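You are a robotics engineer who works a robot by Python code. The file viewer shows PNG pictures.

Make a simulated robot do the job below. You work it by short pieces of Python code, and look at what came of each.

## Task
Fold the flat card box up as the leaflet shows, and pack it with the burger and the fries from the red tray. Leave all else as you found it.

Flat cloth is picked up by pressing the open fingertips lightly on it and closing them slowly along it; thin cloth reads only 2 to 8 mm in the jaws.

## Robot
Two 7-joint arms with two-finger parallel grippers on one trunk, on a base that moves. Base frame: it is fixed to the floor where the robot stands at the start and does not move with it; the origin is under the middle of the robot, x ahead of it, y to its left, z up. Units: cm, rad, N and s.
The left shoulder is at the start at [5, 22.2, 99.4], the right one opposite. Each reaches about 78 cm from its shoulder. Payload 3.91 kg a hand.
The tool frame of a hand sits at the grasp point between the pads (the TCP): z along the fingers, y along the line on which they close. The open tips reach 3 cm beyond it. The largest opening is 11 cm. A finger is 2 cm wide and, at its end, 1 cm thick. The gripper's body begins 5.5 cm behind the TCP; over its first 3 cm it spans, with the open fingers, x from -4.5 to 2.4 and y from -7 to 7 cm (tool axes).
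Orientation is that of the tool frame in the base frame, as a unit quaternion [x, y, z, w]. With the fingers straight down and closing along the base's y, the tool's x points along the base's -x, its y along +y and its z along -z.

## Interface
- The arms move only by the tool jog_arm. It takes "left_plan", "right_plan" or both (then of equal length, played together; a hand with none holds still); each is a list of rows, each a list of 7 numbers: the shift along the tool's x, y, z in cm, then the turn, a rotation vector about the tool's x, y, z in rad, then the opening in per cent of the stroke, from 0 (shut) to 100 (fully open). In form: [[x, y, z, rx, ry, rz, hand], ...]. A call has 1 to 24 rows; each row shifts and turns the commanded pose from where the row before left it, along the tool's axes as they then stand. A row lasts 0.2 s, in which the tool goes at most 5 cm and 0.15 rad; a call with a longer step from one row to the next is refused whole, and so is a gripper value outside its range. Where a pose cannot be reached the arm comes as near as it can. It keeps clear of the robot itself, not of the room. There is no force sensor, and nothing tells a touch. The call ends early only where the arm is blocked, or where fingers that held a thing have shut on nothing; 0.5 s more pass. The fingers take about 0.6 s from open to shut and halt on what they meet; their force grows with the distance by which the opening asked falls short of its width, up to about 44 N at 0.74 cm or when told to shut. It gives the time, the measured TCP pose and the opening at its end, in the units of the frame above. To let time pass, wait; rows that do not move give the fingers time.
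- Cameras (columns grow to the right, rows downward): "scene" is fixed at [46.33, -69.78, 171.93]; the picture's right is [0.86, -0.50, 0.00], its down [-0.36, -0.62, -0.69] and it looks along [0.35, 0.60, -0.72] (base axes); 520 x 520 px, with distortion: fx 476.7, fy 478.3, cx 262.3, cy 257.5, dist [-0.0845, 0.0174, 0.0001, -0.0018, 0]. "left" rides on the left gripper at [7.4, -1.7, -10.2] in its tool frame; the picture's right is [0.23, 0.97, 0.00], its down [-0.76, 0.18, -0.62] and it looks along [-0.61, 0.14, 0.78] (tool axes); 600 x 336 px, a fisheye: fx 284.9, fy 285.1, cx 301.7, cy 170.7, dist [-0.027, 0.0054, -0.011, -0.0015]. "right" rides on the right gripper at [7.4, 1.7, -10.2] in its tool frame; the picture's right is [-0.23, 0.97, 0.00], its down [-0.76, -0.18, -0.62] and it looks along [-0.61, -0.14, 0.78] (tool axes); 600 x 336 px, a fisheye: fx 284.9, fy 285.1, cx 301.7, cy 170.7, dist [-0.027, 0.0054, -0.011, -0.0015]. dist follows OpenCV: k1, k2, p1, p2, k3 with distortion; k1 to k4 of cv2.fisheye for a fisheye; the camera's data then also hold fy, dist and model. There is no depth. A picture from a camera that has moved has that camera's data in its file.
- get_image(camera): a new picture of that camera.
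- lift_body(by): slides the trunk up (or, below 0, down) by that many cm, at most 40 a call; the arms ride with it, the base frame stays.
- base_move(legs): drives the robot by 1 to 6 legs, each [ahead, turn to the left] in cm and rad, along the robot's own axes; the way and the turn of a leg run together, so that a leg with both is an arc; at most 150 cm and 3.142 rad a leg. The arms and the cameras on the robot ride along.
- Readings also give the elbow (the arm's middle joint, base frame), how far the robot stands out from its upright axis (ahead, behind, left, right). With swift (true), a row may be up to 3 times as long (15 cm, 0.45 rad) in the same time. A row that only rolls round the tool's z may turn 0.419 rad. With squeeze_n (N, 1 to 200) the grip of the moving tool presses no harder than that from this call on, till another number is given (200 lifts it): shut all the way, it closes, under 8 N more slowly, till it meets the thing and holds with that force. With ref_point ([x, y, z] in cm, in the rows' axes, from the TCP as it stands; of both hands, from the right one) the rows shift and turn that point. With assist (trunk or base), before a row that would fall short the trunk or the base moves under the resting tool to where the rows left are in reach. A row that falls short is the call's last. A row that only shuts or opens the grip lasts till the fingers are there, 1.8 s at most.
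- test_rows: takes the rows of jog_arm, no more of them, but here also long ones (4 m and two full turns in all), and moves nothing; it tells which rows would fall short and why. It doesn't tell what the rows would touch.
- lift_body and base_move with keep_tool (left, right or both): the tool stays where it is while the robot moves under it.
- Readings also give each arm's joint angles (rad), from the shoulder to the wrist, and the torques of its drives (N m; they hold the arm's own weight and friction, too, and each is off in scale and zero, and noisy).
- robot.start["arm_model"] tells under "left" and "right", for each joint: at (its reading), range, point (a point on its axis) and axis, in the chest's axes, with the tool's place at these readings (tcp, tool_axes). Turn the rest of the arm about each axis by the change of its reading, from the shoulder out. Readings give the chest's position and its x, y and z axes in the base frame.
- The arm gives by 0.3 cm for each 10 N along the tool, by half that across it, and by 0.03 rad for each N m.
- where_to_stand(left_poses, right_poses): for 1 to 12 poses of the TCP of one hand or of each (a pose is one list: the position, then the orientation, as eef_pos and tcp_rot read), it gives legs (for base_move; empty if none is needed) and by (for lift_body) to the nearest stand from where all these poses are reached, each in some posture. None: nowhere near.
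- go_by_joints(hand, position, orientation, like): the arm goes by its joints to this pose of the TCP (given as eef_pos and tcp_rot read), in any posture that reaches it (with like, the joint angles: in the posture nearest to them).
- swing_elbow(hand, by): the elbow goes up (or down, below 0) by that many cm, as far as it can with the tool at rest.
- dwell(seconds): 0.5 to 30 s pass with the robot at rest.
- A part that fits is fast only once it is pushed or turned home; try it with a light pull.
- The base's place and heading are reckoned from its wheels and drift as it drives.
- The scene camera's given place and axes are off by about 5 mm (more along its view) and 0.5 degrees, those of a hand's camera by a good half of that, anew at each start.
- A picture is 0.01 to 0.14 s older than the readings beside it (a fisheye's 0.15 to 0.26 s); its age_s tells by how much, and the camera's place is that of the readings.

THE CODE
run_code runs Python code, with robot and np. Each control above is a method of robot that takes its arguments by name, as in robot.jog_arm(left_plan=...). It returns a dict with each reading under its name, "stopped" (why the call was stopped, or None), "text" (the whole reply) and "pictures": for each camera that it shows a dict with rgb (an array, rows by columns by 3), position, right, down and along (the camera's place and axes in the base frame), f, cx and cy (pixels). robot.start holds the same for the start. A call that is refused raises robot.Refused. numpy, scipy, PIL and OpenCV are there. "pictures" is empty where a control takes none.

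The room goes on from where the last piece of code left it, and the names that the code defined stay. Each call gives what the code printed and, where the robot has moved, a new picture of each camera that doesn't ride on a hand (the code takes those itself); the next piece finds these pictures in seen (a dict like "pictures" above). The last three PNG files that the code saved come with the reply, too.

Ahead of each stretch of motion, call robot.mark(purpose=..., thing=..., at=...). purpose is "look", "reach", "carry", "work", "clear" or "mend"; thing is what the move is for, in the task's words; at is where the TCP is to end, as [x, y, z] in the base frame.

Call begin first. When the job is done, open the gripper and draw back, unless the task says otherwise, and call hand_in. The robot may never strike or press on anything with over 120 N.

Request:
begin()

```text
The code runs in /workdir/runs/start0.
time_s: 0.0
left_eef_pos: [37.4, 22.64, 114.29]
left_tcp_rot: [-0.001, 1.0, 0.0, 0.001]
left_finger_gap: 11.01
left_joint angles: [2.597, 0.681, -1.909, 1.429, 2.313, -2.011, 0.784]
left_joint torques: [8.89, -3.75, 4.91, -2.62, -0.17, 0.01, 0.01]
left_elbow: [17.89, 39.61, 119.73]
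right_eef_pos: [38.04, -13.29, 109.38]
right_tcp_rot: [0.0, 1.0, 0.001, 0.0]
right_finger_gap: 10.98
right_joint angles: [2.201, 0.546, -1.442, 1.536, -1.002, 2.011, -1.986]
right_joint torques: [8.78, -0.95, 4.09, -1.58, 0.08, -0.01, 0.07]
right_elbow: [26.12, -36.05, 115.09]
trunk travel left (down, up): [-23.6, 24.7]
robot x, y, heading: [0.28, 0.03, -0.001]
stands out: [42.6, 29.3, 46.6, 42.5]
chest position: [0.01, -0.03, 99.33]
chest axes: [[1.0, 0.0, 0.0], [0.0, 1.0, 0.0], [0.0, 0.0, 1.0]]
at 0 s; pictures: scene
```

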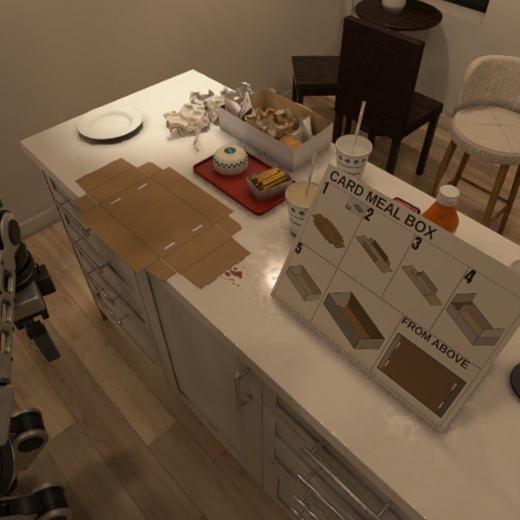

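```python
from PIL import Image
import cv2
print(robot.start.keys())
print(robot.start['arm_model'])
def snap(cam):
    r=robot.get_image(camera=cam)
    return r['pictures'][cam]
S=snap('scene'); L=snap('left'); R=snap('right')
print({k:v for k,v in S.items() if k!='rgb'})
print({k:v for k,v in L.items() if k!='rgb'})
Image.fromarray(S['rgb']).crop((260,150,520,440)).resize((1170,1305),Image.LANCZOS).save('s1.png')
Image.fromarray(L['rgb']).resize((1200,672),Image.LANCZOS).save('l.png')
Image.fromarray(R['rgb']).resize((1200,672),Image.LANCZOS).save('r.png')
```

```text
dict_keys(['stopped', 'text', 'time_s', 'left_eef_pos', 'left_tcp_rot', 'left_finger_gap', 'left_joint angles', 'left_joint torques', 'left_elbow', 'right_eef_pos', 'right_tcp_rot', 'right_finger_gap', 'right_joint angles', 'right_joint torques', 'right_elbow', 'trunk travel left (down, up)', 'robot x, y, heading', 'stands out', 'chest position', 'chest axes', 'pictures', 'arm_model'])
{'left': {'at': [2.5967, 0.6812, -1.90922, 1.42995, 2.31186, -2.0101, 0.78278], 'range': [[-1.15192, 2.96706], [-0.40143, 2.56563], [-2.56563, 2.56563], [0.03491, 2.51327], [-2.86234, 2.86234], [-2.00713, 2.00713], [-3.00197, 3.00197]], 'point': [[5.0, 15.78, 0.0], [5.0, 22.22, 0.0], [8.59, 27.85, 5.93], [18.17, 39.5, 20.44], [24.72, 35.08, 25.59], [37.3, 22.61, 33.93], [37.3, 22.6, 28.43]], 'axis': [[0.0, -1.0, 0.0], [-0.8552, 0.0, 0.5183], [-0.4026, -0.6297, -0.6643], [0.6983, 0.258, -0.6677], [-0.6425, 0.6371, -0.4258], [-0.7042, -0.71, 0.0002], [-0.0003, 0.0006, 1.0]], 'slides': [False, False, False, False, False, False, False], 'tcp': [37.31, 22.59, 14.93], 'tool_axes': [[-1.0, -0.0016, -0.0003], [-0.0016, 1.0, -0.0006], [0.0003, -0.0006, -1.0]]}, 'right': {'at': [2.20016, 0.54699, -1.44164, 1.53519, -1.00112, 2.00992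, -1.98618], 'range': [[-1.15192, 2.96706], [-0.40143, 2.56563], [-2.56563, 2.56563], [0.03491, 2.51327], [-2.86234, 2.86234], [-2.00713, 2.00713], [-3.00197, 3.00197]], 'point': [[5.0, -15.78, 0.0], [5.0, -22.22, 0.0], [11.16, -26.87, 4.49], [26.23, -36.01, 15.78], [30.95, -29.48, 20.67], [38.11, -13.26, 29.0], [38.11, -13.26, 23.5]], 'axis': [[0.0, -1.0, 0.0], [0.5887, 0.0, -0.8084], [0.6904, -0.5201, 0.5028], [-0.6379, -0.11, 0.7622], [0.3655, 0.828, 0.4253], [-0.9149, 0.4037, 0.0002], [-0.0002, 0.0002, -1.0]], 'slides': [False, False, False, False, False, False, False], 'tcp': [38.11, -13.26, 10.0], 'tool_axes': [[-1.0, 0.0001, 0.0002], [0.0001, 1.0, 0.0002], [-0.0002, 0.0002, -1.0]]}}
{'position': array([ 46.33, -69.78, 171.93]), 'right': array([ 0.8645, -0.5026,  0.    ]), 'down': array([-0.3628, -0.6241, -0.692 ]), 'along': array([ 0.3478,  0.5983, -0.7219]), 'f': 476.7, 'cx': 262.3, 'cy': 257.5, 'fy': 478.3, 'dist': array([-0.0845,  0.0174,  0.0001, -0.0018,  0.    ]), 'model': 'radial', 'age_s': 0.044}
{'position': array([ 29.96,  20.89, 124.43]), 'right': array([-0.228 ,  0.9737, -0.002 ]), 'down': array([0.7624, 0.1799, 0.6217]), 'along': array([ 0.6057,  0.1402, -0.7833]), 'f': 284.9, 'cx': 301.7, 'cy': 170.7, 'fy': 285.1, 'dist': array([-0.027 ,  0.0054, -0.011 , -0.0015]), 'model': 'fisheye', 'age_s': 0.154}
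at 0 s; pictures: s1.png, l.png, r.png
```

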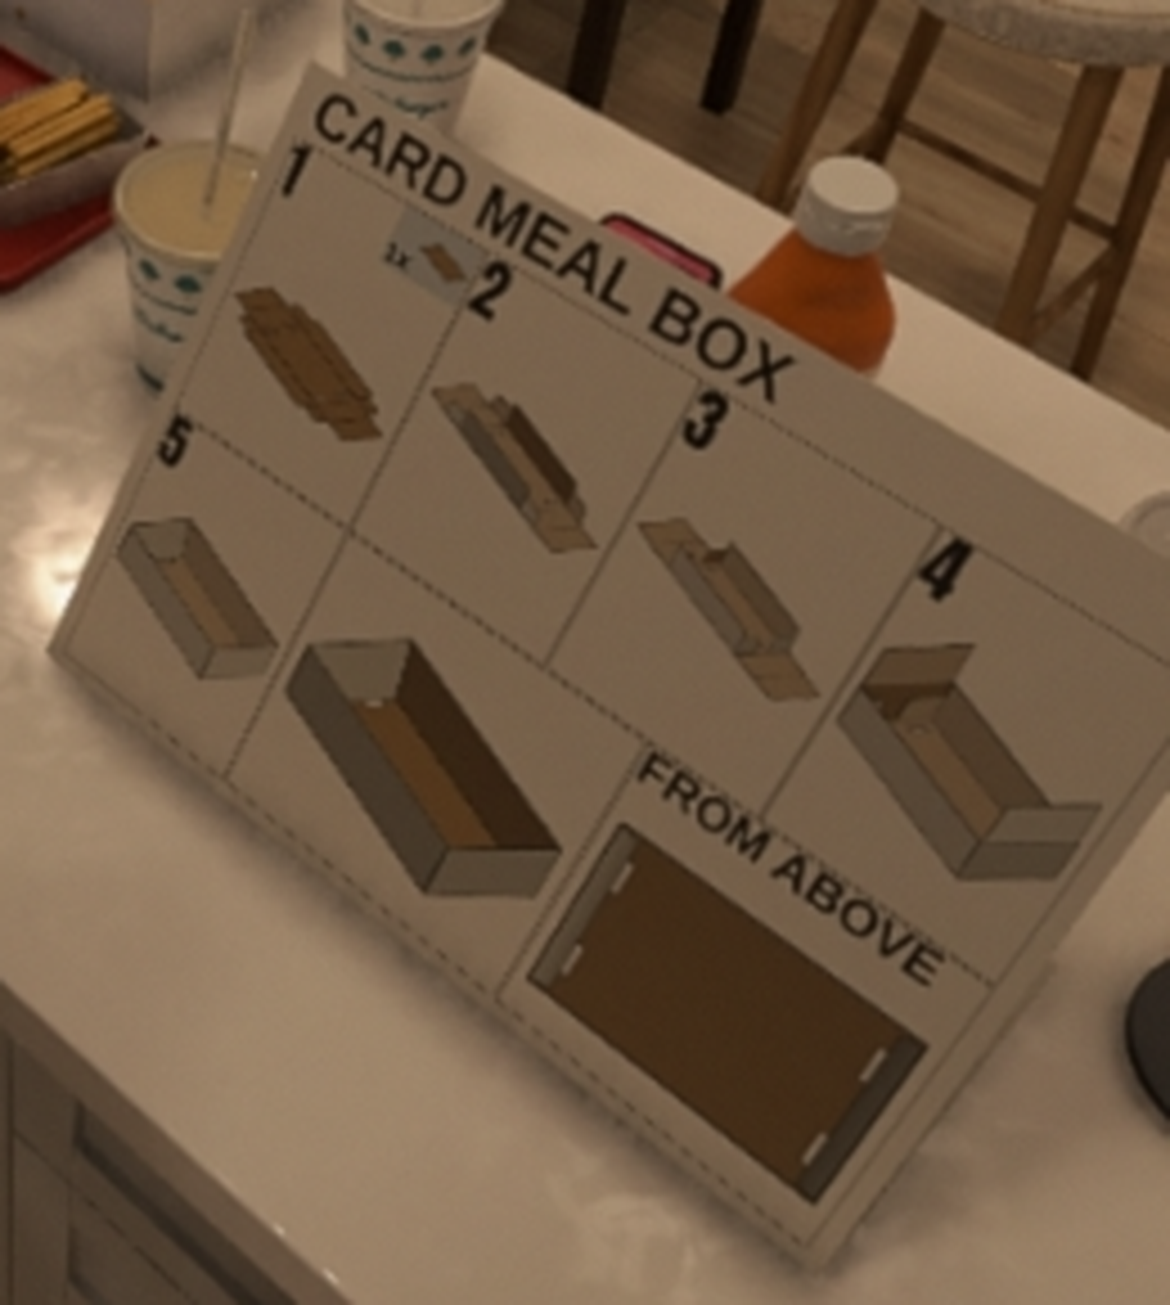

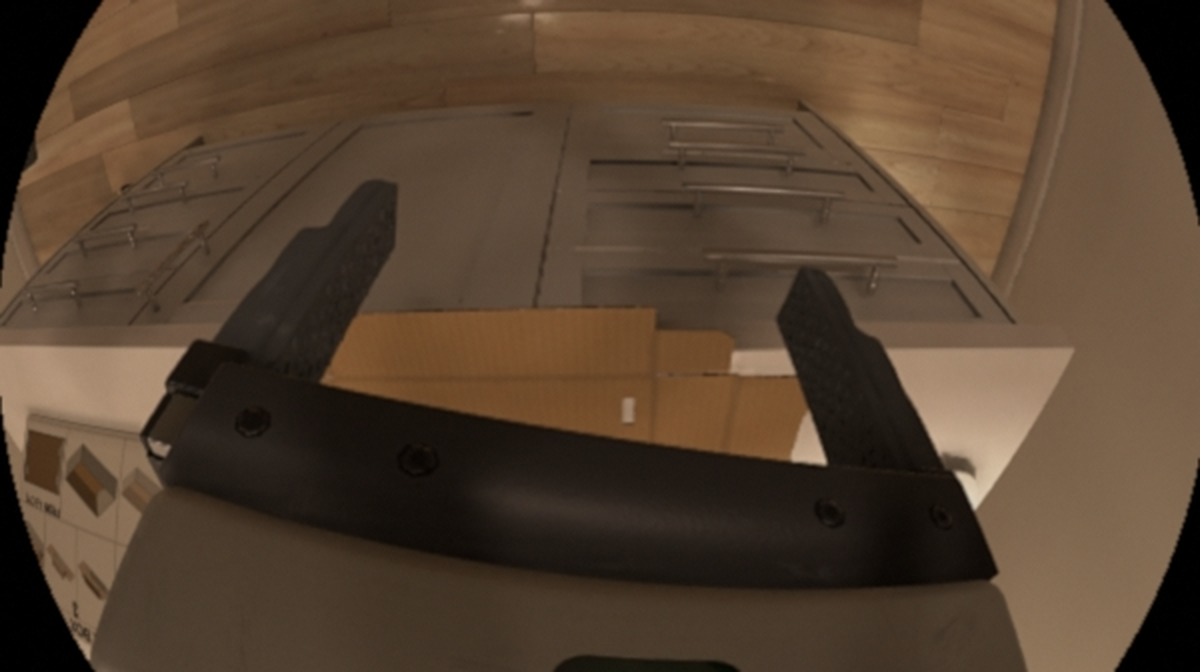

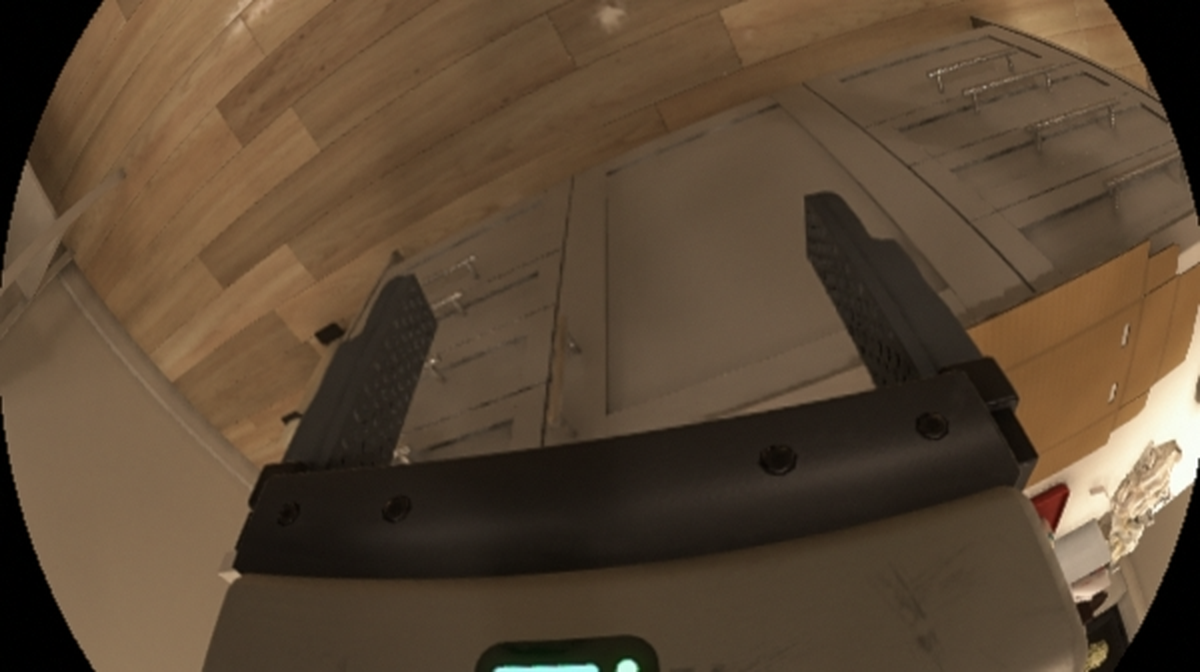

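```python
from scipy.spatial.transform import Rotation as Rot
def avg(cam,n=8):
    ps=[snap(cam) for _ in range(n)]
    p=dict(ps[-1]); p['rgb']=np.mean([q['rgb'].astype(float) for q in ps],0).round().astype(np.uint8); return p
def Kof(p): return np.array([[p['f'],0,p['cx']],[0,p['fy'],p['cy']],[0,0,1.]])
def Rof(p): return np.array([p['right'],p['down'],p['along']],float)
def proj(p,X):
    X=np.atleast_2d(np.array(X,float)); c=(X-p['position'])@Rof(p).T
    d=np.array(p['dist'],float)
    if p['model']=='fisheye':
        r=np.hypot(c[:,0],c[:,1]); th=np.arctan2(r,c[:,2])
        td=th*(1+d[0]*th**2+d[1]*th**4+d[2]*th**6+d[3]*th**8)
        s=td/np.maximum(r,1e-9); x=c[:,0]*s;y=c[:,1]*s
        x=np.where(th>1.35,1e3,x)
    else:
        a=c[:,0]/c[:,2];b=c[:,1]/c[:,2];r2=a*a+b*b
        k=1+d[0]*r2+d[1]*r2**2+d[4]*r2**3
        x=a*k+2*d[2]*a*b+d[3]*(r2+2*a*a); y=b*k+d[2]*(r2+2*b*b)+2*d[3]*a*b
    return np.stack([p['f']*x+p['cx'],p['fy']*y+p['cy']],1)
def ray(p,uv):
    uv=np.array(uv,float).reshape(-1,1,2)
    if p['model']=='fisheye':
        n=cv2.fisheye.undistortPoints(uv,Kof(p),np.array(p['dist'],float))
    else: n=cv2.undistortPoints(uv,Kof(p),np.array(p['dist'],float))
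    n=n.reshape(-1,2); v=np.c_[n,np.ones(len(n))]@Rof(p)
    return v/np.linalg.norm(v,axis=1,keepdims=True)
def onz(p,uv,z):
    v=ray(p,uv); t=(z-p['position'][2])/v[:,2]; return p['position']+v*t[:,None]
def tri(obs):
    A=np.zeros((3,3));b=np.zeros(3)
    for p,uv in obs:
        v=ray(p,uv)[0];M=np.eye(3)-np.outer(v,v);A+=M;b+=M@p['position']
    X=np.linalg.solve(A,b)
    return X,[np.round(proj(p,X)[0]-uv,1) for p,uv in obs]
def crop(p,box,s,name,grid=True,gain=1.0,pts=None):
    x0,y0,x1,y1=box
    im=p['rgb'][y0:y1,x0:x1].astype(float)
    im=np.clip(im*gain,0,255).astype(np.uint8)
    im=cv2.resize(im,None,fx=s,fy=s,interpolation=cv2.INTER_CUBIC)
    if grid:
        st=10 if s>=5 else (20 if s>=3 else 50)
        for u in range((x0+st-1)//st*st,x1,st):
            X=int((u-x0+.5)*s); cv2.line(im,(X,0),(X,8),(0,255,255),1); cv2.putText(im,str(u),(X-12,20),0,0.4,(0,255,255),1)
            for v in range((y0+st-1)//st*st,y1,st):
                cv2.circle(im,(X,int((v-y0+.5)*s)),1,(0,255,255),-1)
        for v in range((y0+st-1)//st*st,y1,st):
            Y=int((v-y0+.5)*s); cv2.putText(im,str(v),(0,Y+4),0,0.4,(0,255,255),1)
    if pts is not None:
        for u,v in proj(p,pts):
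            cv2.circle(im,(int((u-x0+.5)*s),int((v-y0+.5)*s)),3,(0,255,0),1)
    Image.fromarray(im).save(name)
S0=avg('scene',12);L0=avg('left');R0=avg('right')
crop(S0,(60,140,270,300),6,'a.png',gain=1.3)
crop(S0,(180,120,330,230),8,'b.png',gain=1.3)
src=np.float32([[329,163.5],[560,286],[441,432.5],[270.5,294.5]])
H=cv2.getPerspectiveTransform(src,np.float32([[0,0],[1400,0],[1400,1000],[0,1000]]))
Image.fromarray(np.clip(cv2.warpPerspective(S0['rgb'],H,(1400,1000),flags=cv2.INTER_CUBIC)*1.8,0,255).astype(np.uint8)).save('c.png')
```

```text
at 0 s; pictures: a.png, b.png, c.png
```

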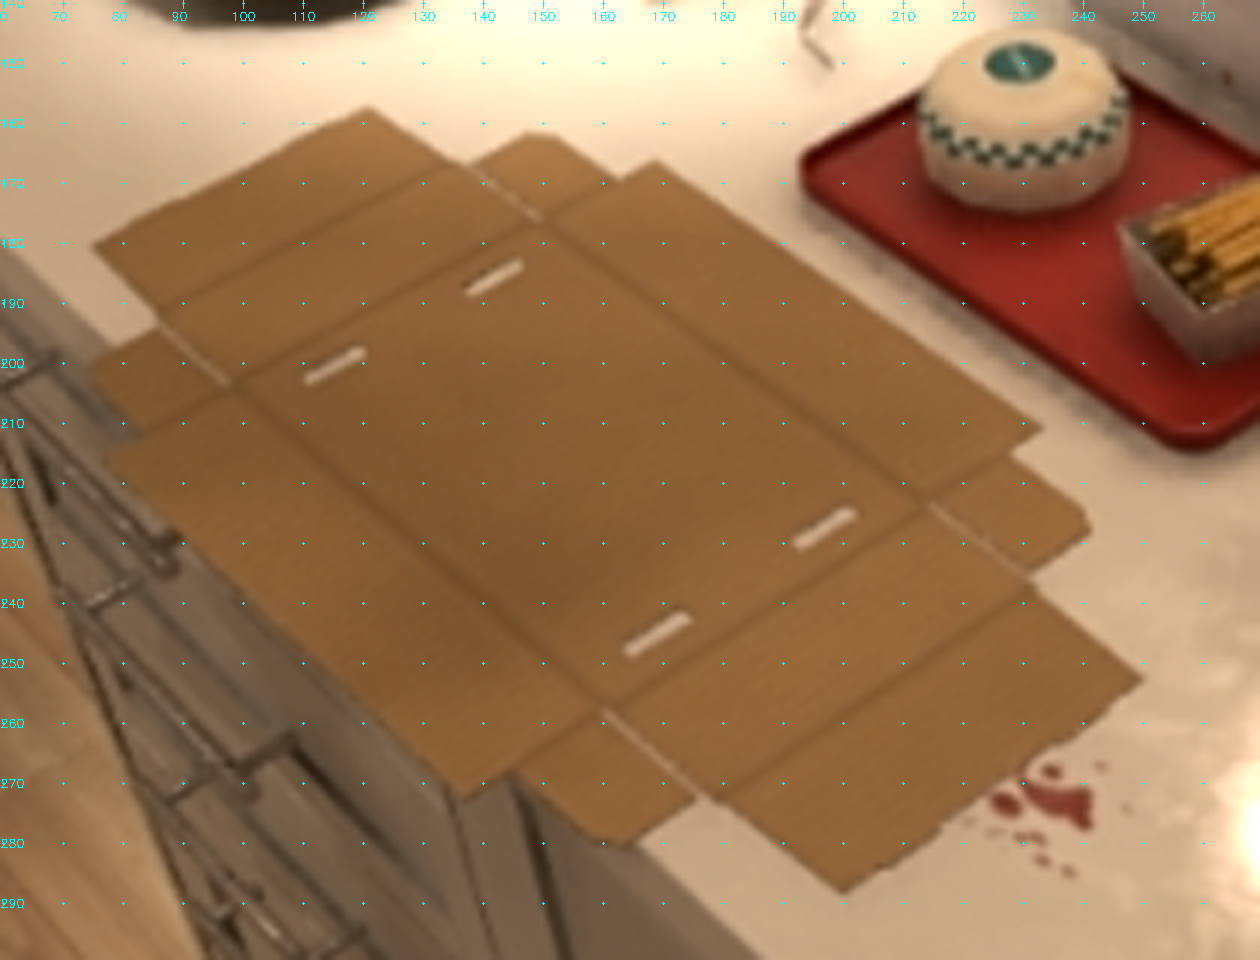

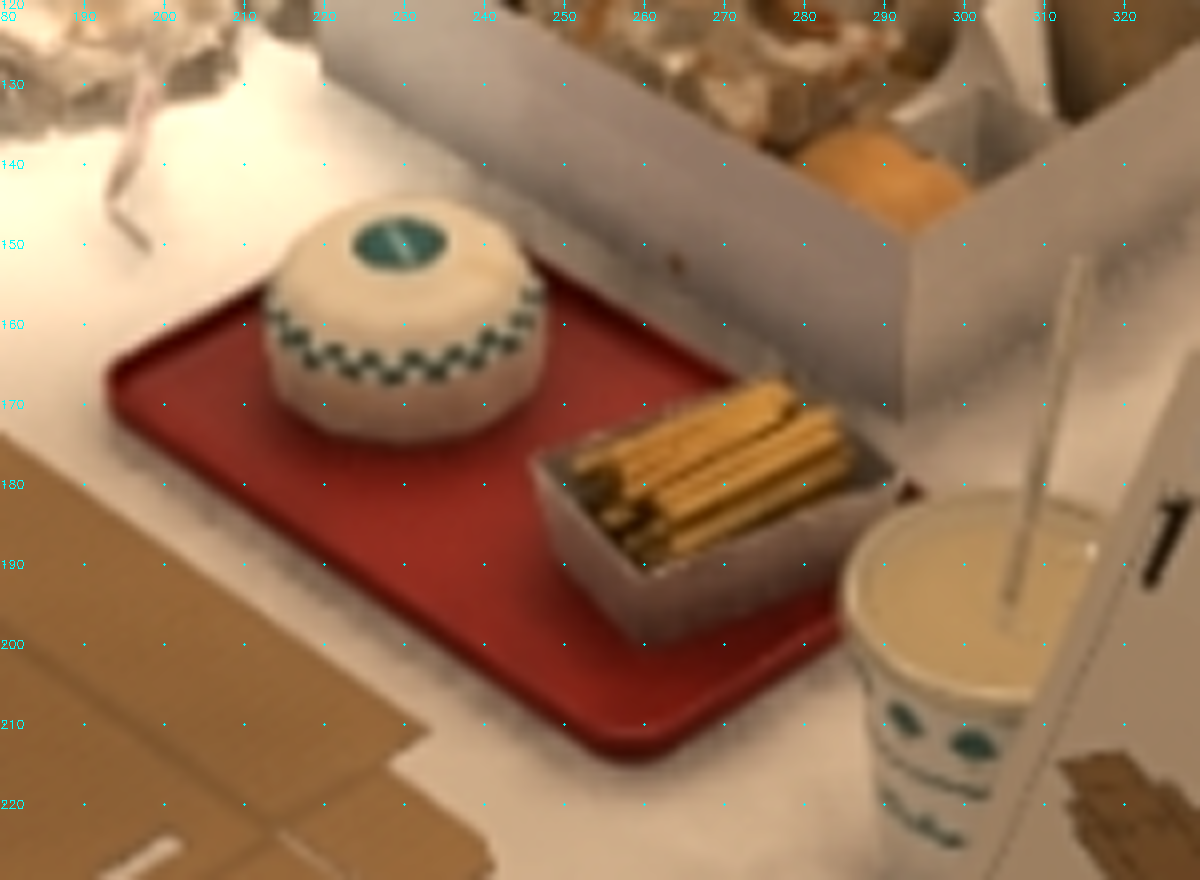

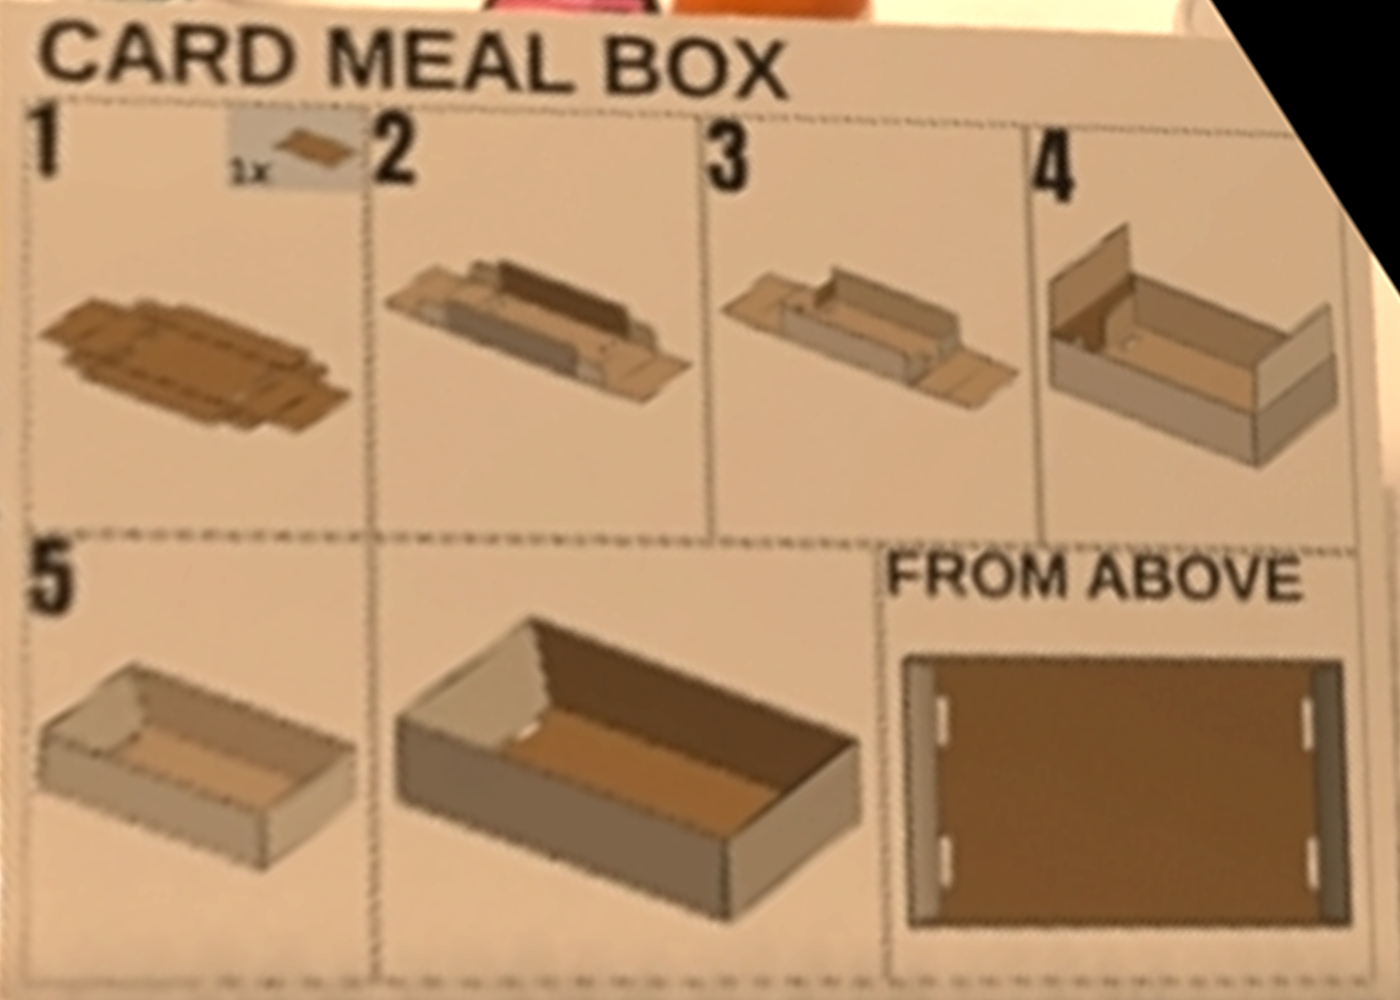

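```python
crop(L0,(270,130,430,240),8,'a.png',gain=1.5)
crop(R0,(480,100,600,270),8,'b.png',gain=1.3)
```

```text
at 0 s; pictures: a.png, b.png
```

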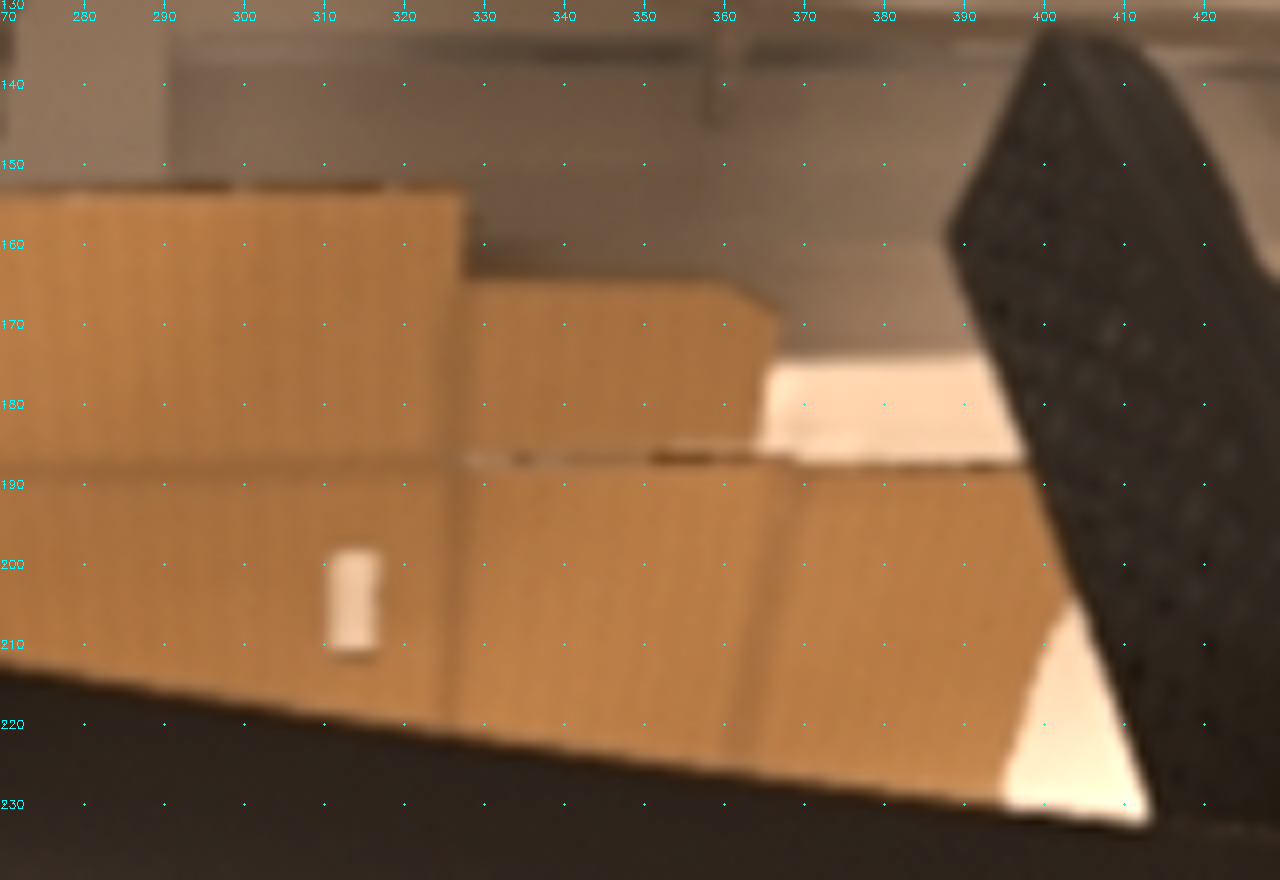

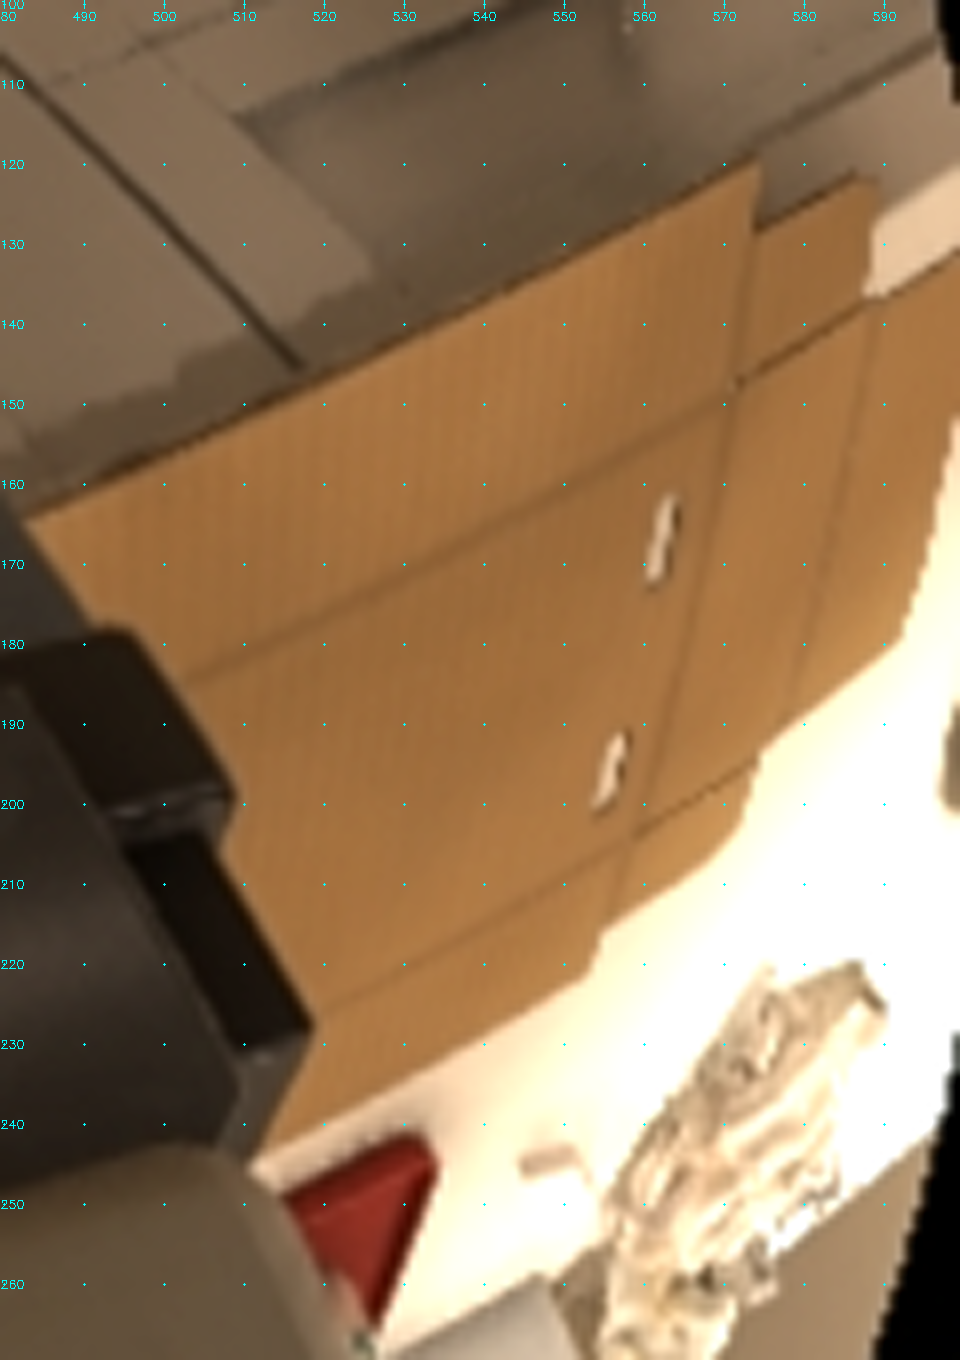

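```python
np.set_printoptions(precision=2,suppress=True,linewidth=150)
print(tri([(S0,(115.2,200.4)),(L0,(313.7,204.6)),(R0,(562,167.2))]))
print(tri([(S0,(76.5,215.5)),(L0,(327.8,153.6)),(R0,(574.6,119.8))]))
print(tri([(S0,(98,204)),(L0,(326.6,187.5)),(R0,(571.3,148.5))]))
print(tri([(S0,(141.7,185.6)),(R0,(555.7,196))]))
print(tri([(L0,(313.7,204.6)),(R0,(562,167.2))]))
print(tri([(L0,(327.8,153.6)),(R0,(574.6,119.8))]))
def ortho(p,z,xr=(45,110),yr=(-15,65),s=16,name='o.png',gain=1.3,step=5):
    xs=np.arange(xr[1],xr[0],-1/s); ys=np.arange(yr[1],yr[0],-1/s)
    X,Y=np.meshgrid(xs,ys,indexing='ij')
    uv=proj(p,np.c_[X.ravel(),Y.ravel(),np.full(X.size,z)]).astype(np.float32)
    im=cv2.remap(p['rgb'],uv[:,0].reshape(X.shape),uv[:,1].reshape(X.shape),cv2.INTER_CUBIC)
    im=np.clip(im*gain,0,255).astype(np.uint8)
    for x in range(int(np.ceil(xr[0]/step))*step,int(xr[1])+1,step):
        r=int((xr[1]-x)*s); cv2.putText(im,str(x),(0,r+4),0,0.45,(0,255,255),1)
        for y in range(int(np.ceil(yr[0]/step))*step,int(yr[1])+1,step):
            c=int((yr[1]-y)*s); cv2.drawMarker(im,(c,r),(0,255,255),cv2.MARKER_CROSS,5,1)
            cv2.putText(im,str(y),(c-8,12),0,0.45,(0,255,255),1)
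    Image.fromarray(im).save(name)
```

```text
(array([61.23, 30.08, 93.15]), [array([2.1, 5.6]), array([-0.1,  4.4]), array([ 5.2, -0.4])])
(array([51.01, 29.31, 93.37]), [array([2.3, 5.1]), array([-0.4,  4.1]), array([ 5.6, -0.7])])
(array([57.01, 30.91, 93.34]), [array([2.3, 5.1]), array([-0.3,  4.1]), array([ 5.1, -0.7])])
(array([69.4 , 32.1 , 93.54]), [array([2.6, 4.8]), array([5.3, 2.1])])
(array([62.3 , 30.34, 91.51]), [array([-0.5,  1.8]), array([-0.2, -1.7])])
(array([51.83, 29.64, 91.69]), [array([-0.6,  2.2]), array([-0.2, -1.9])])
at 0 s; pictures: none, as the robot has not moved
```

```python
ortho(S0,92,name='a.png',xr=(45,115),yr=(-25,60),s=15)
ortho(L0,92,name='b.png',xr=(45,75),yr=(-25,60),s=15)
ortho(R0,92,name='c.png',xr=(45,95),yr=(-25,60),s=15)
```

```text
at 0 s; pictures: a.png, b.png, c.png
```

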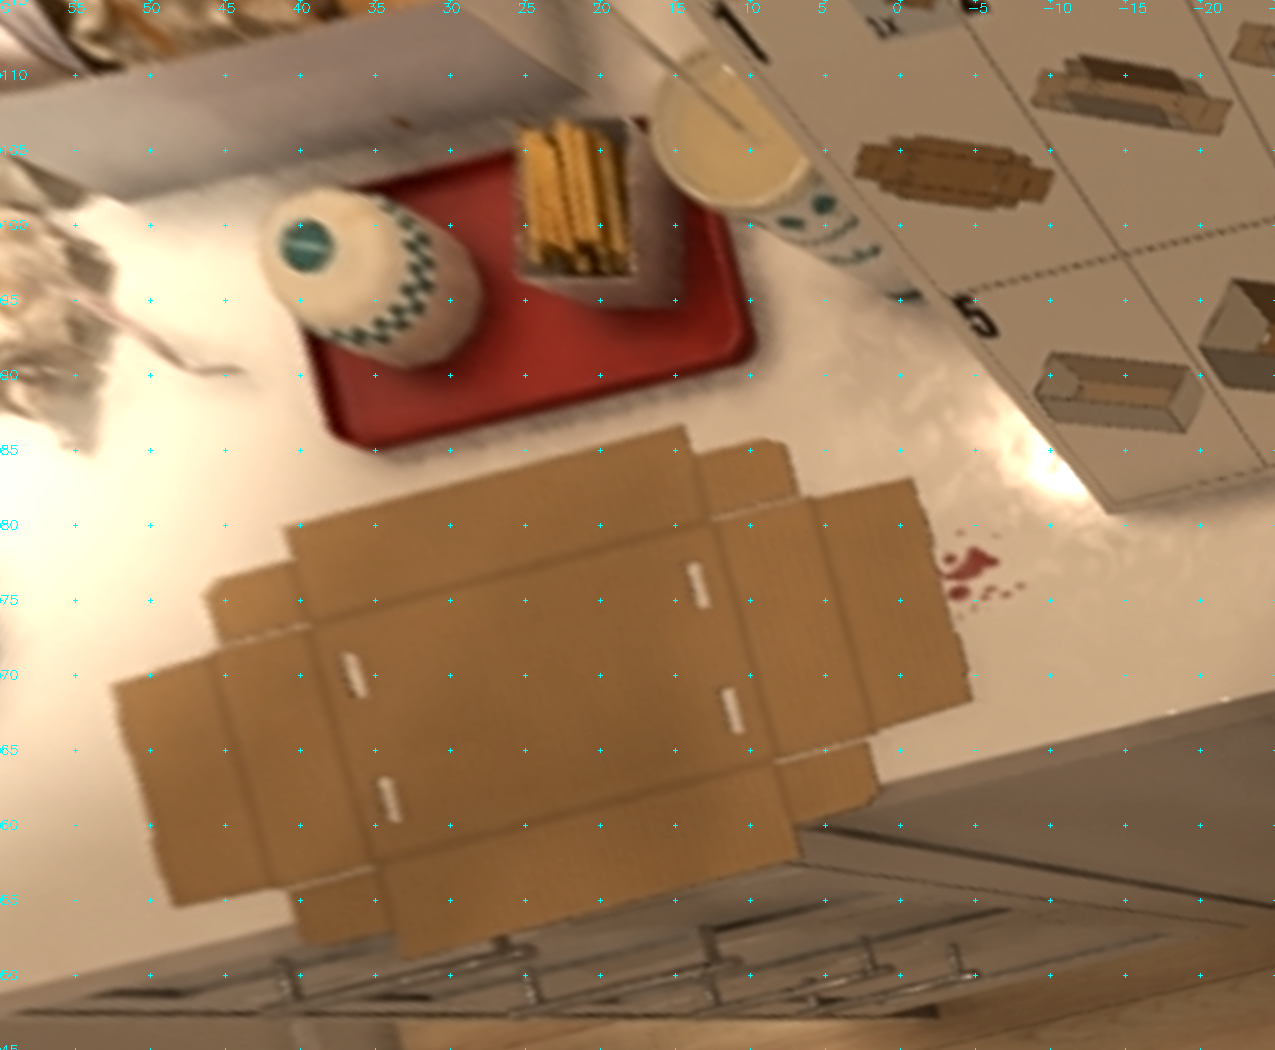

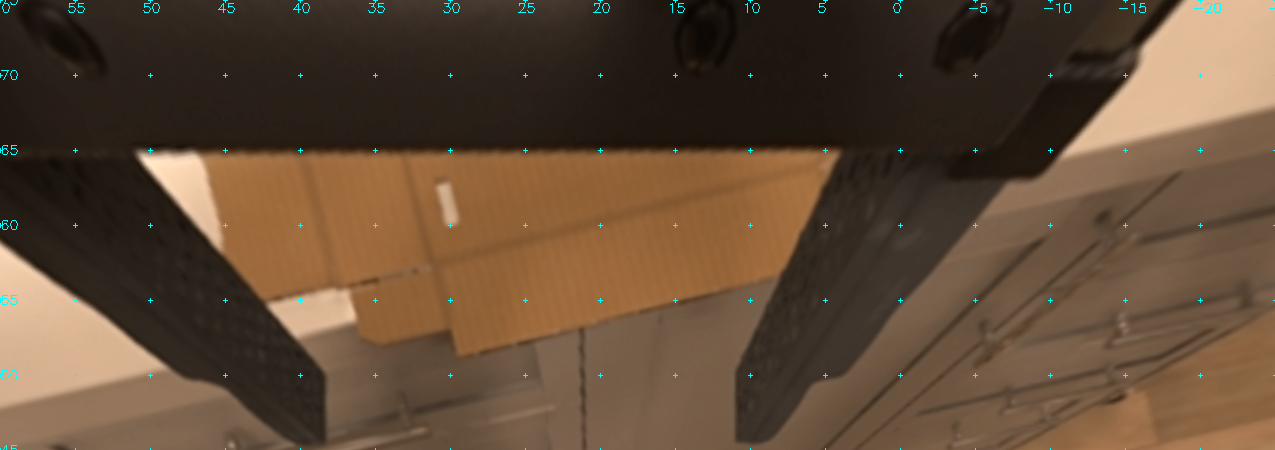

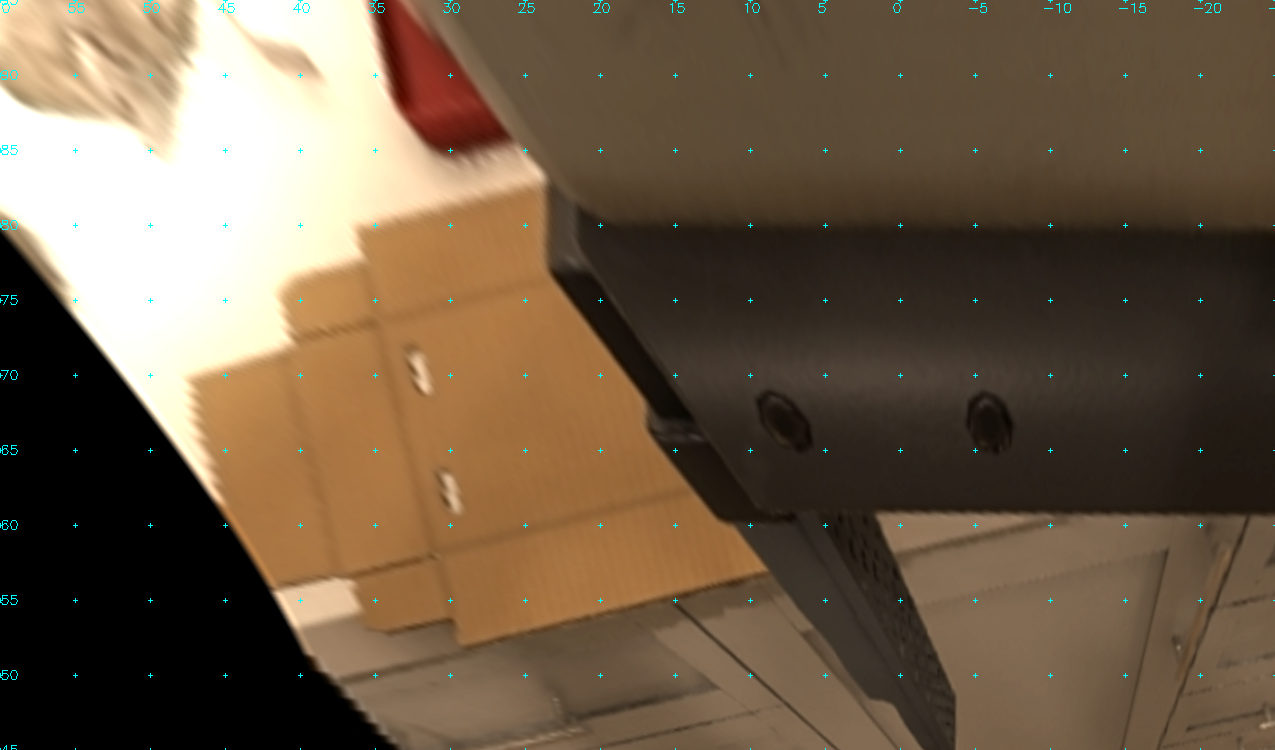

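```python
from scipy.optimize import least_squares
AM=robot.start['arm_model']
def fk(h,q,allp=False):
    m=AM[h]; Rm=np.eye(3); t=np.zeros(3); pts=[]
    for i in range(7):
        a=np.array(m['axis'][i]);a=a/np.linalg.norm(a); p=np.array(m['point'][i])
        pts.append(Rm@p+t)
        Ri=cv2.Rodrigues(a*(q[i]-m['at'][i]))[0]
        t=Rm@(p-Ri@p)+t; Rm=Rm@Ri
    P=Rm@np.array(m['tcp'])+t; Ro=Rm@np.array(m['tool_axes']).T
    return (P,Ro,np.array(pts)) if allp else (P,Ro)
def ik(h,P,Ro,q0=None,mg=0.05):
    m=AM[h]; rg=np.array(m['range']); lo=rg[:,0]+mg; hi=rg[:,1]-mg
    q0=np.clip(np.array(m['at'] if q0 is None else q0),lo+1e-3,hi-1e-3)
    def f(q):
        p,r=fk(h,q); return np.r_[p-P,30*Rot.from_matrix(r@Ro.T).as_rotvec(),0.15*(q-q0)]
    s=least_squares(f,q0,bounds=(lo,hi),max_nfev=60)
    return s.x,np.linalg.norm(s.fun[:6])
def frame(z,x):
    z=np.array(z,float);z/=np.linalg.norm(z);x=np.array(x,float);x=x-z*(x@z);x/=np.linalg.norm(x)
    return np.c_[x,np.cross(z,x),z]
def Rx(a): return Rot.from_euler('x',a,degrees=True).as_matrix()
def Ry(a): return Rot.from_euler('y',a,degrees=True).as_matrix()
def Rz(a): return Rot.from_euler('z',a,degrees=True).as_matrix()
for D in (38,43):
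  for cz in (116,123):
    for psi in (20,45):
        print('D',D,'cz',cz,'psi',psi)
        R00=Rz(psi)@frame([1,0,0],[0,1,0]); q=None
        for th in (120,90,45,0):
            c=np.array([D+2.5,0,92-cz]); P=c+Ry(th)@np.array([-6.3,-2,0])
            q,e=ik('right',P,Ry(th)@R00,q); pts=fk('right',q,1)[2]
            print('  ',th,q,round(e,2),'elb',pts[3],'wr',pts[5])
```

```text
D 38 cz 116 psi 20
   120 [ 1.68  0.32 -1.86  1.26 -0.77  1.42 -0.68] 0.0 elb [ 33.78 -29.67   2.52] wr [52.58 -8.5  -3.08]
   90 [ 1.85  0.5  -1.9   1.87 -1.28  0.99 -0.32] 0.0 elb [ 31.09 -34.96   6.84] wr [40.5  -8.49  0.16]
   45 [ 1.57  0.52 -1.89  2.44 -2.68  1.36  0.41] 0.0 elb [ 31.74 -35.43  -0.67] wr [23.42 -8.5  -6.92]
   0 [ 1.86 -0.35 -2.52  2.29 -2.81  1.96  1.21] 6.95 elb [ 31.88 -10.88   6.23] wr [ 16.95  -4.26 -17.58]
D 38 cz 116 psi 45
   120 [ 1.59  0.55 -1.83  1.46 -0.58  1.08 -0.82] 0.0 elb [ 31.41 -36.09  -0.04] wr [ 50.37 -15.43  -6.91]
   90 [ 1.77  0.72 -1.95  1.94 -1.03  0.59 -0.69] 0.0 elb [ 28.38 -40.35   3.85] wr [ 40.5  -15.43  -4.26]
   45 [ 1.06  0.89 -1.49  2.41 -2.74  0.76 -0.1 ] 0.0 elb [ 22.78 -44.06  -9.85] wr [ 26.55 -15.43 -10.04]
   0 [-0.26  0.49 -0.61  2.23 -2.81  0.15 -1.67] 0.0 elb [ -0.19 -35.15 -26.38] wr [ 20.77 -15.43 -24.  ]
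D 38 cz 123 psi 20
   120 [ 1.53  0.29 -1.86  1.2  -0.86  1.35 -0.74] 0.0 elb [ 34.01 -28.96  -1.75] wr [ 52.58  -8.5  -10.08]
   90 [ 1.66  0.49 -1.91  1.84 -1.47  0.93 -0.29] 0.0 elb [ 32.04 -34.69   1.85] wr [40.5  -8.49 -6.84]
   45 [ 1.87  0.15 -2.4   2.32 -2.81  1.18  1.  ] 1.19 elb [ 33.76 -25.21   7.33] wr [ 23.57  -7.53 -13.09]
   0 [ 1.66 -0.35 -2.52  2.13 -2.81  1.96  1.12] 10.59 elb [ 32.58 -10.88   0.72] wr [ 16.53  -1.53 -21.38]
D 38 cz 123 psi 45
   120 [ 1.43  0.51 -1.82  1.37 -0.64  1.04 -0.92] 0.0 elb [ 31.57 -35.1   -4.26] wr [ 50.37 -15.43 -13.91]
   90 [ 1.6   0.68 -1.99  1.88 -1.12  0.49 -0.76] 0.0 elb [ 29.27 -39.56  -0.08] wr [ 40.5  -15.43 -11.26]
   45 [ 1.74  0.51 -2.52  2.27 -0.48 -0.77 -1.98] 0.0 elb [ 31.48 -35.64   2.98] wr [ 26.55 -15.43 -17.04]
   0 [ 1.22  0.44 -2.52  1.98 -1.14 -1.37 -2.41] 0.0 elb [ 30.13 -33.98 -10.95] wr [ 20.76 -15.43 -30.99]
D 43 cz 116 psi 20
   120 [ 1.6   0.18 -1.76  0.9  -0.83  1.6  -0.8 ] 0.0 elb [ 34.63 -25.66   0.4 ] wr [57.58 -8.5  -3.08]
   90 [ 1.73  0.46 -1.78  1.65 -1.28  1.11 -0.46] 0.0 elb [ 32.19 -33.82   4.02] wr [45.5  -8.49  0.16]
   45 [ 1.46  0.59 -1.75  2.28 -2.63  1.25  0.2 ] 0.0 elb [ 30.71 -37.02  -3.11] wr [28.42 -8.5  -6.92]
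   0 [ 1.85 -0.35 -2.52  2.19 -2.81  1.94  1.18] 7.32 elb [ 31.94 -10.88   5.95] wr [ 18.93  -2.58 -18.44]
D 43 cz 116 psi 45
   120 [ 1.52  0.43 -1.73  1.15 -0.61  1.25 -0.87] 0.0 elb [ 32.86 -32.75  -1.75] wr [ 55.37 -15.43  -6.91]
   90 [ 1.63  0.66 -1.79  1.72 -1.    0.75 -0.81] 0.0 elb [ 29.66 -38.97   1.06] wr [ 45.5  -15.43  -4.26]
   45 [ 1.02  0.84 -1.36  2.24 -2.53  0.69 -0.31] 0.0 elb [ 23.36 -43.11 -10.78] wr [ 31.55 -15.43 -10.04]
   0 [-0.06  0.5  -0.65  2.11 -2.81  0.16 -1.54] 0.0 elb [  5.05 -35.34 -26.79] wr [ 25.77 -15.43 -24.  ]
D 43 cz 123 psi 20
   120 [ 1.46  0.15 -1.77  0.82 -0.91  1.53 -0.88] 0.0 elb [ 34.51 -24.62  -3.67] wr [ 57.58  -8.5  -10.08]
   90 [ 1.57  0.45 -1.79  1.62 -1.42  1.03 -0.46] 0.0 elb [ 32.61 -33.52  -0.44] wr [45.5  -8.49 -6.84]
   45 [ 1.59  0.45 -2.12  2.18 -2.81  1.1   0.51] 0.61 elb [ 32.5  -33.77  -0.52] wr [ 28.7   -8.22 -13.41]
   0 [ 1.66 -0.35 -2.52  2.03 -2.81  1.92  1.1 ] 10.96 elb [ 32.59 -10.9    0.91] wr [ 18.85  -0.05 -22.04]
D 43 cz 123 psi 45
   120 [ 1.37  0.38 -1.71  1.05 -0.67  1.23 -0.98] 0.0 elb [ 32.74 -31.47  -5.89] wr [ 55.37 -15.43 -13.91]
   90 [ 1.46  0.64 -1.8   1.65 -1.08  0.67 -0.89] 0.0 elb [ 29.91 -38.33  -3.12] wr [ 45.5  -15.43 -11.26]
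   45 [ 1.79  0.48 -2.52  2.11 -0.54 -0.63 -1.84] 0.0 elb [ 31.68 -34.85   4.32] wr [ 31.55 -15.43 -17.04]
   0 [ 1.3   0.42 -2.52  1.87 -1.1  -1.3  -2.28] 0.0 elb [ 31.28 -33.18  -8.9 ] wr [ 25.76 -15.43 -30.99]
at 0 s; pictures: none, as the robot has not moved
```

```python
robot.mark(purpose="reach",thing="flat card box",at=[52,37,127])
r=robot.base_move(legs=[[3,0.32],[18.5,-0.07]]); print(r['text'])
r=robot.lift_body(by=13); print(r['text'])
L1=avg('left');R1=avg('right');S1=avg('scene')
crop(L1,(0,0,600,336),2,'a.png',gain=1.3);crop(R1,(0,0,600,336),2,'b.png',gain=1.3)
```

```text
time_s: 2.9
left_eef_pos: [50.72, 37.73, 114.43]
left_tcp_rot: [-0.134, 0.991, 0.0, 0.0]
left_finger_gap: 11.01
left_joint angles: [2.595, 0.681, -1.908, 1.429, 2.311, -2.011, 0.784]
left_joint torques: [8.66, -3.26, 4.79, -2.4, -0.18, 0.03, 0.04]
left_elbow: [27.55, 48.88, 119.75]
right_eef_pos: [60.86, 3.51, 109.35]
right_tcp_rot: [-0.133, 0.991, -0.001, 0.0]
right_finger_gap: 10.98
right_joint angles: [2.199, 0.546, -1.442, 1.534, -1.002, 2.011, -1.986]
right_joint torques: [9.14, -0.75, 4.17, -1.37, 0.05, 0.01, 0.11]
right_elbow: [55.22, -21.6, 115.16]
trunk travel left (down, up): [-23.6, 24.7]
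robot x, y, heading: [20.46, 6.07, 0.264]
stands out: [42.6, 29.3, 46.6, 42.5]
chest position: [20.65, 6.24, 99.41]
chest axes: [[0.9645, 0.264, -0.0001], [-0.264, 0.9645, 0.0], [0.0001, 0.0, 1.0]]
time_s: 5.0
left_eef_pos: [50.73, 37.89, 127.26]
left_tcp_rot: [-0.134, 0.991, 0.0, 0.0]
left_finger_gap: 11.01
left_joint angles: [2.597, 0.682, -1.909, 1.431, 2.311, -2.009, 0.782]
left_joint torques: [9.18, -4.31, 4.91, -2.88, -0.07, -0.11, 0.02]
left_elbow: [27.99, 49.14, 132.68]
right_eef_pos: [60.94, 3.53, 122.39]
right_tcp_rot: [-0.133, 0.991, -0.001, 0.0]
right_finger_gap: 10.98
right_joint angles: [2.197, 0.546, -1.44, 1.536, -1.002, 2.011, -1.984]
right_joint torques: [9.52, -1.46, 4.54, -1.78, 0.15, 0.08, 0.05]
right_elbow: [55.67, -21.52, 128.07]
trunk travel left (down, up): [-36.6, 11.7]
robot x, y, heading: [21.12, 5.87, 0.262]
stands out: [42.6, 29.3, 46.6, 42.5]
chest position: [20.79, 6.18, 112.27]
chest axes: [[0.9646, 0.2639, -0.0001], [-0.2639, 0.9646, 0.0], [0.0001, 0.0, 1.0]]
at 5 s; pictures: scene, a.png, b.png
```

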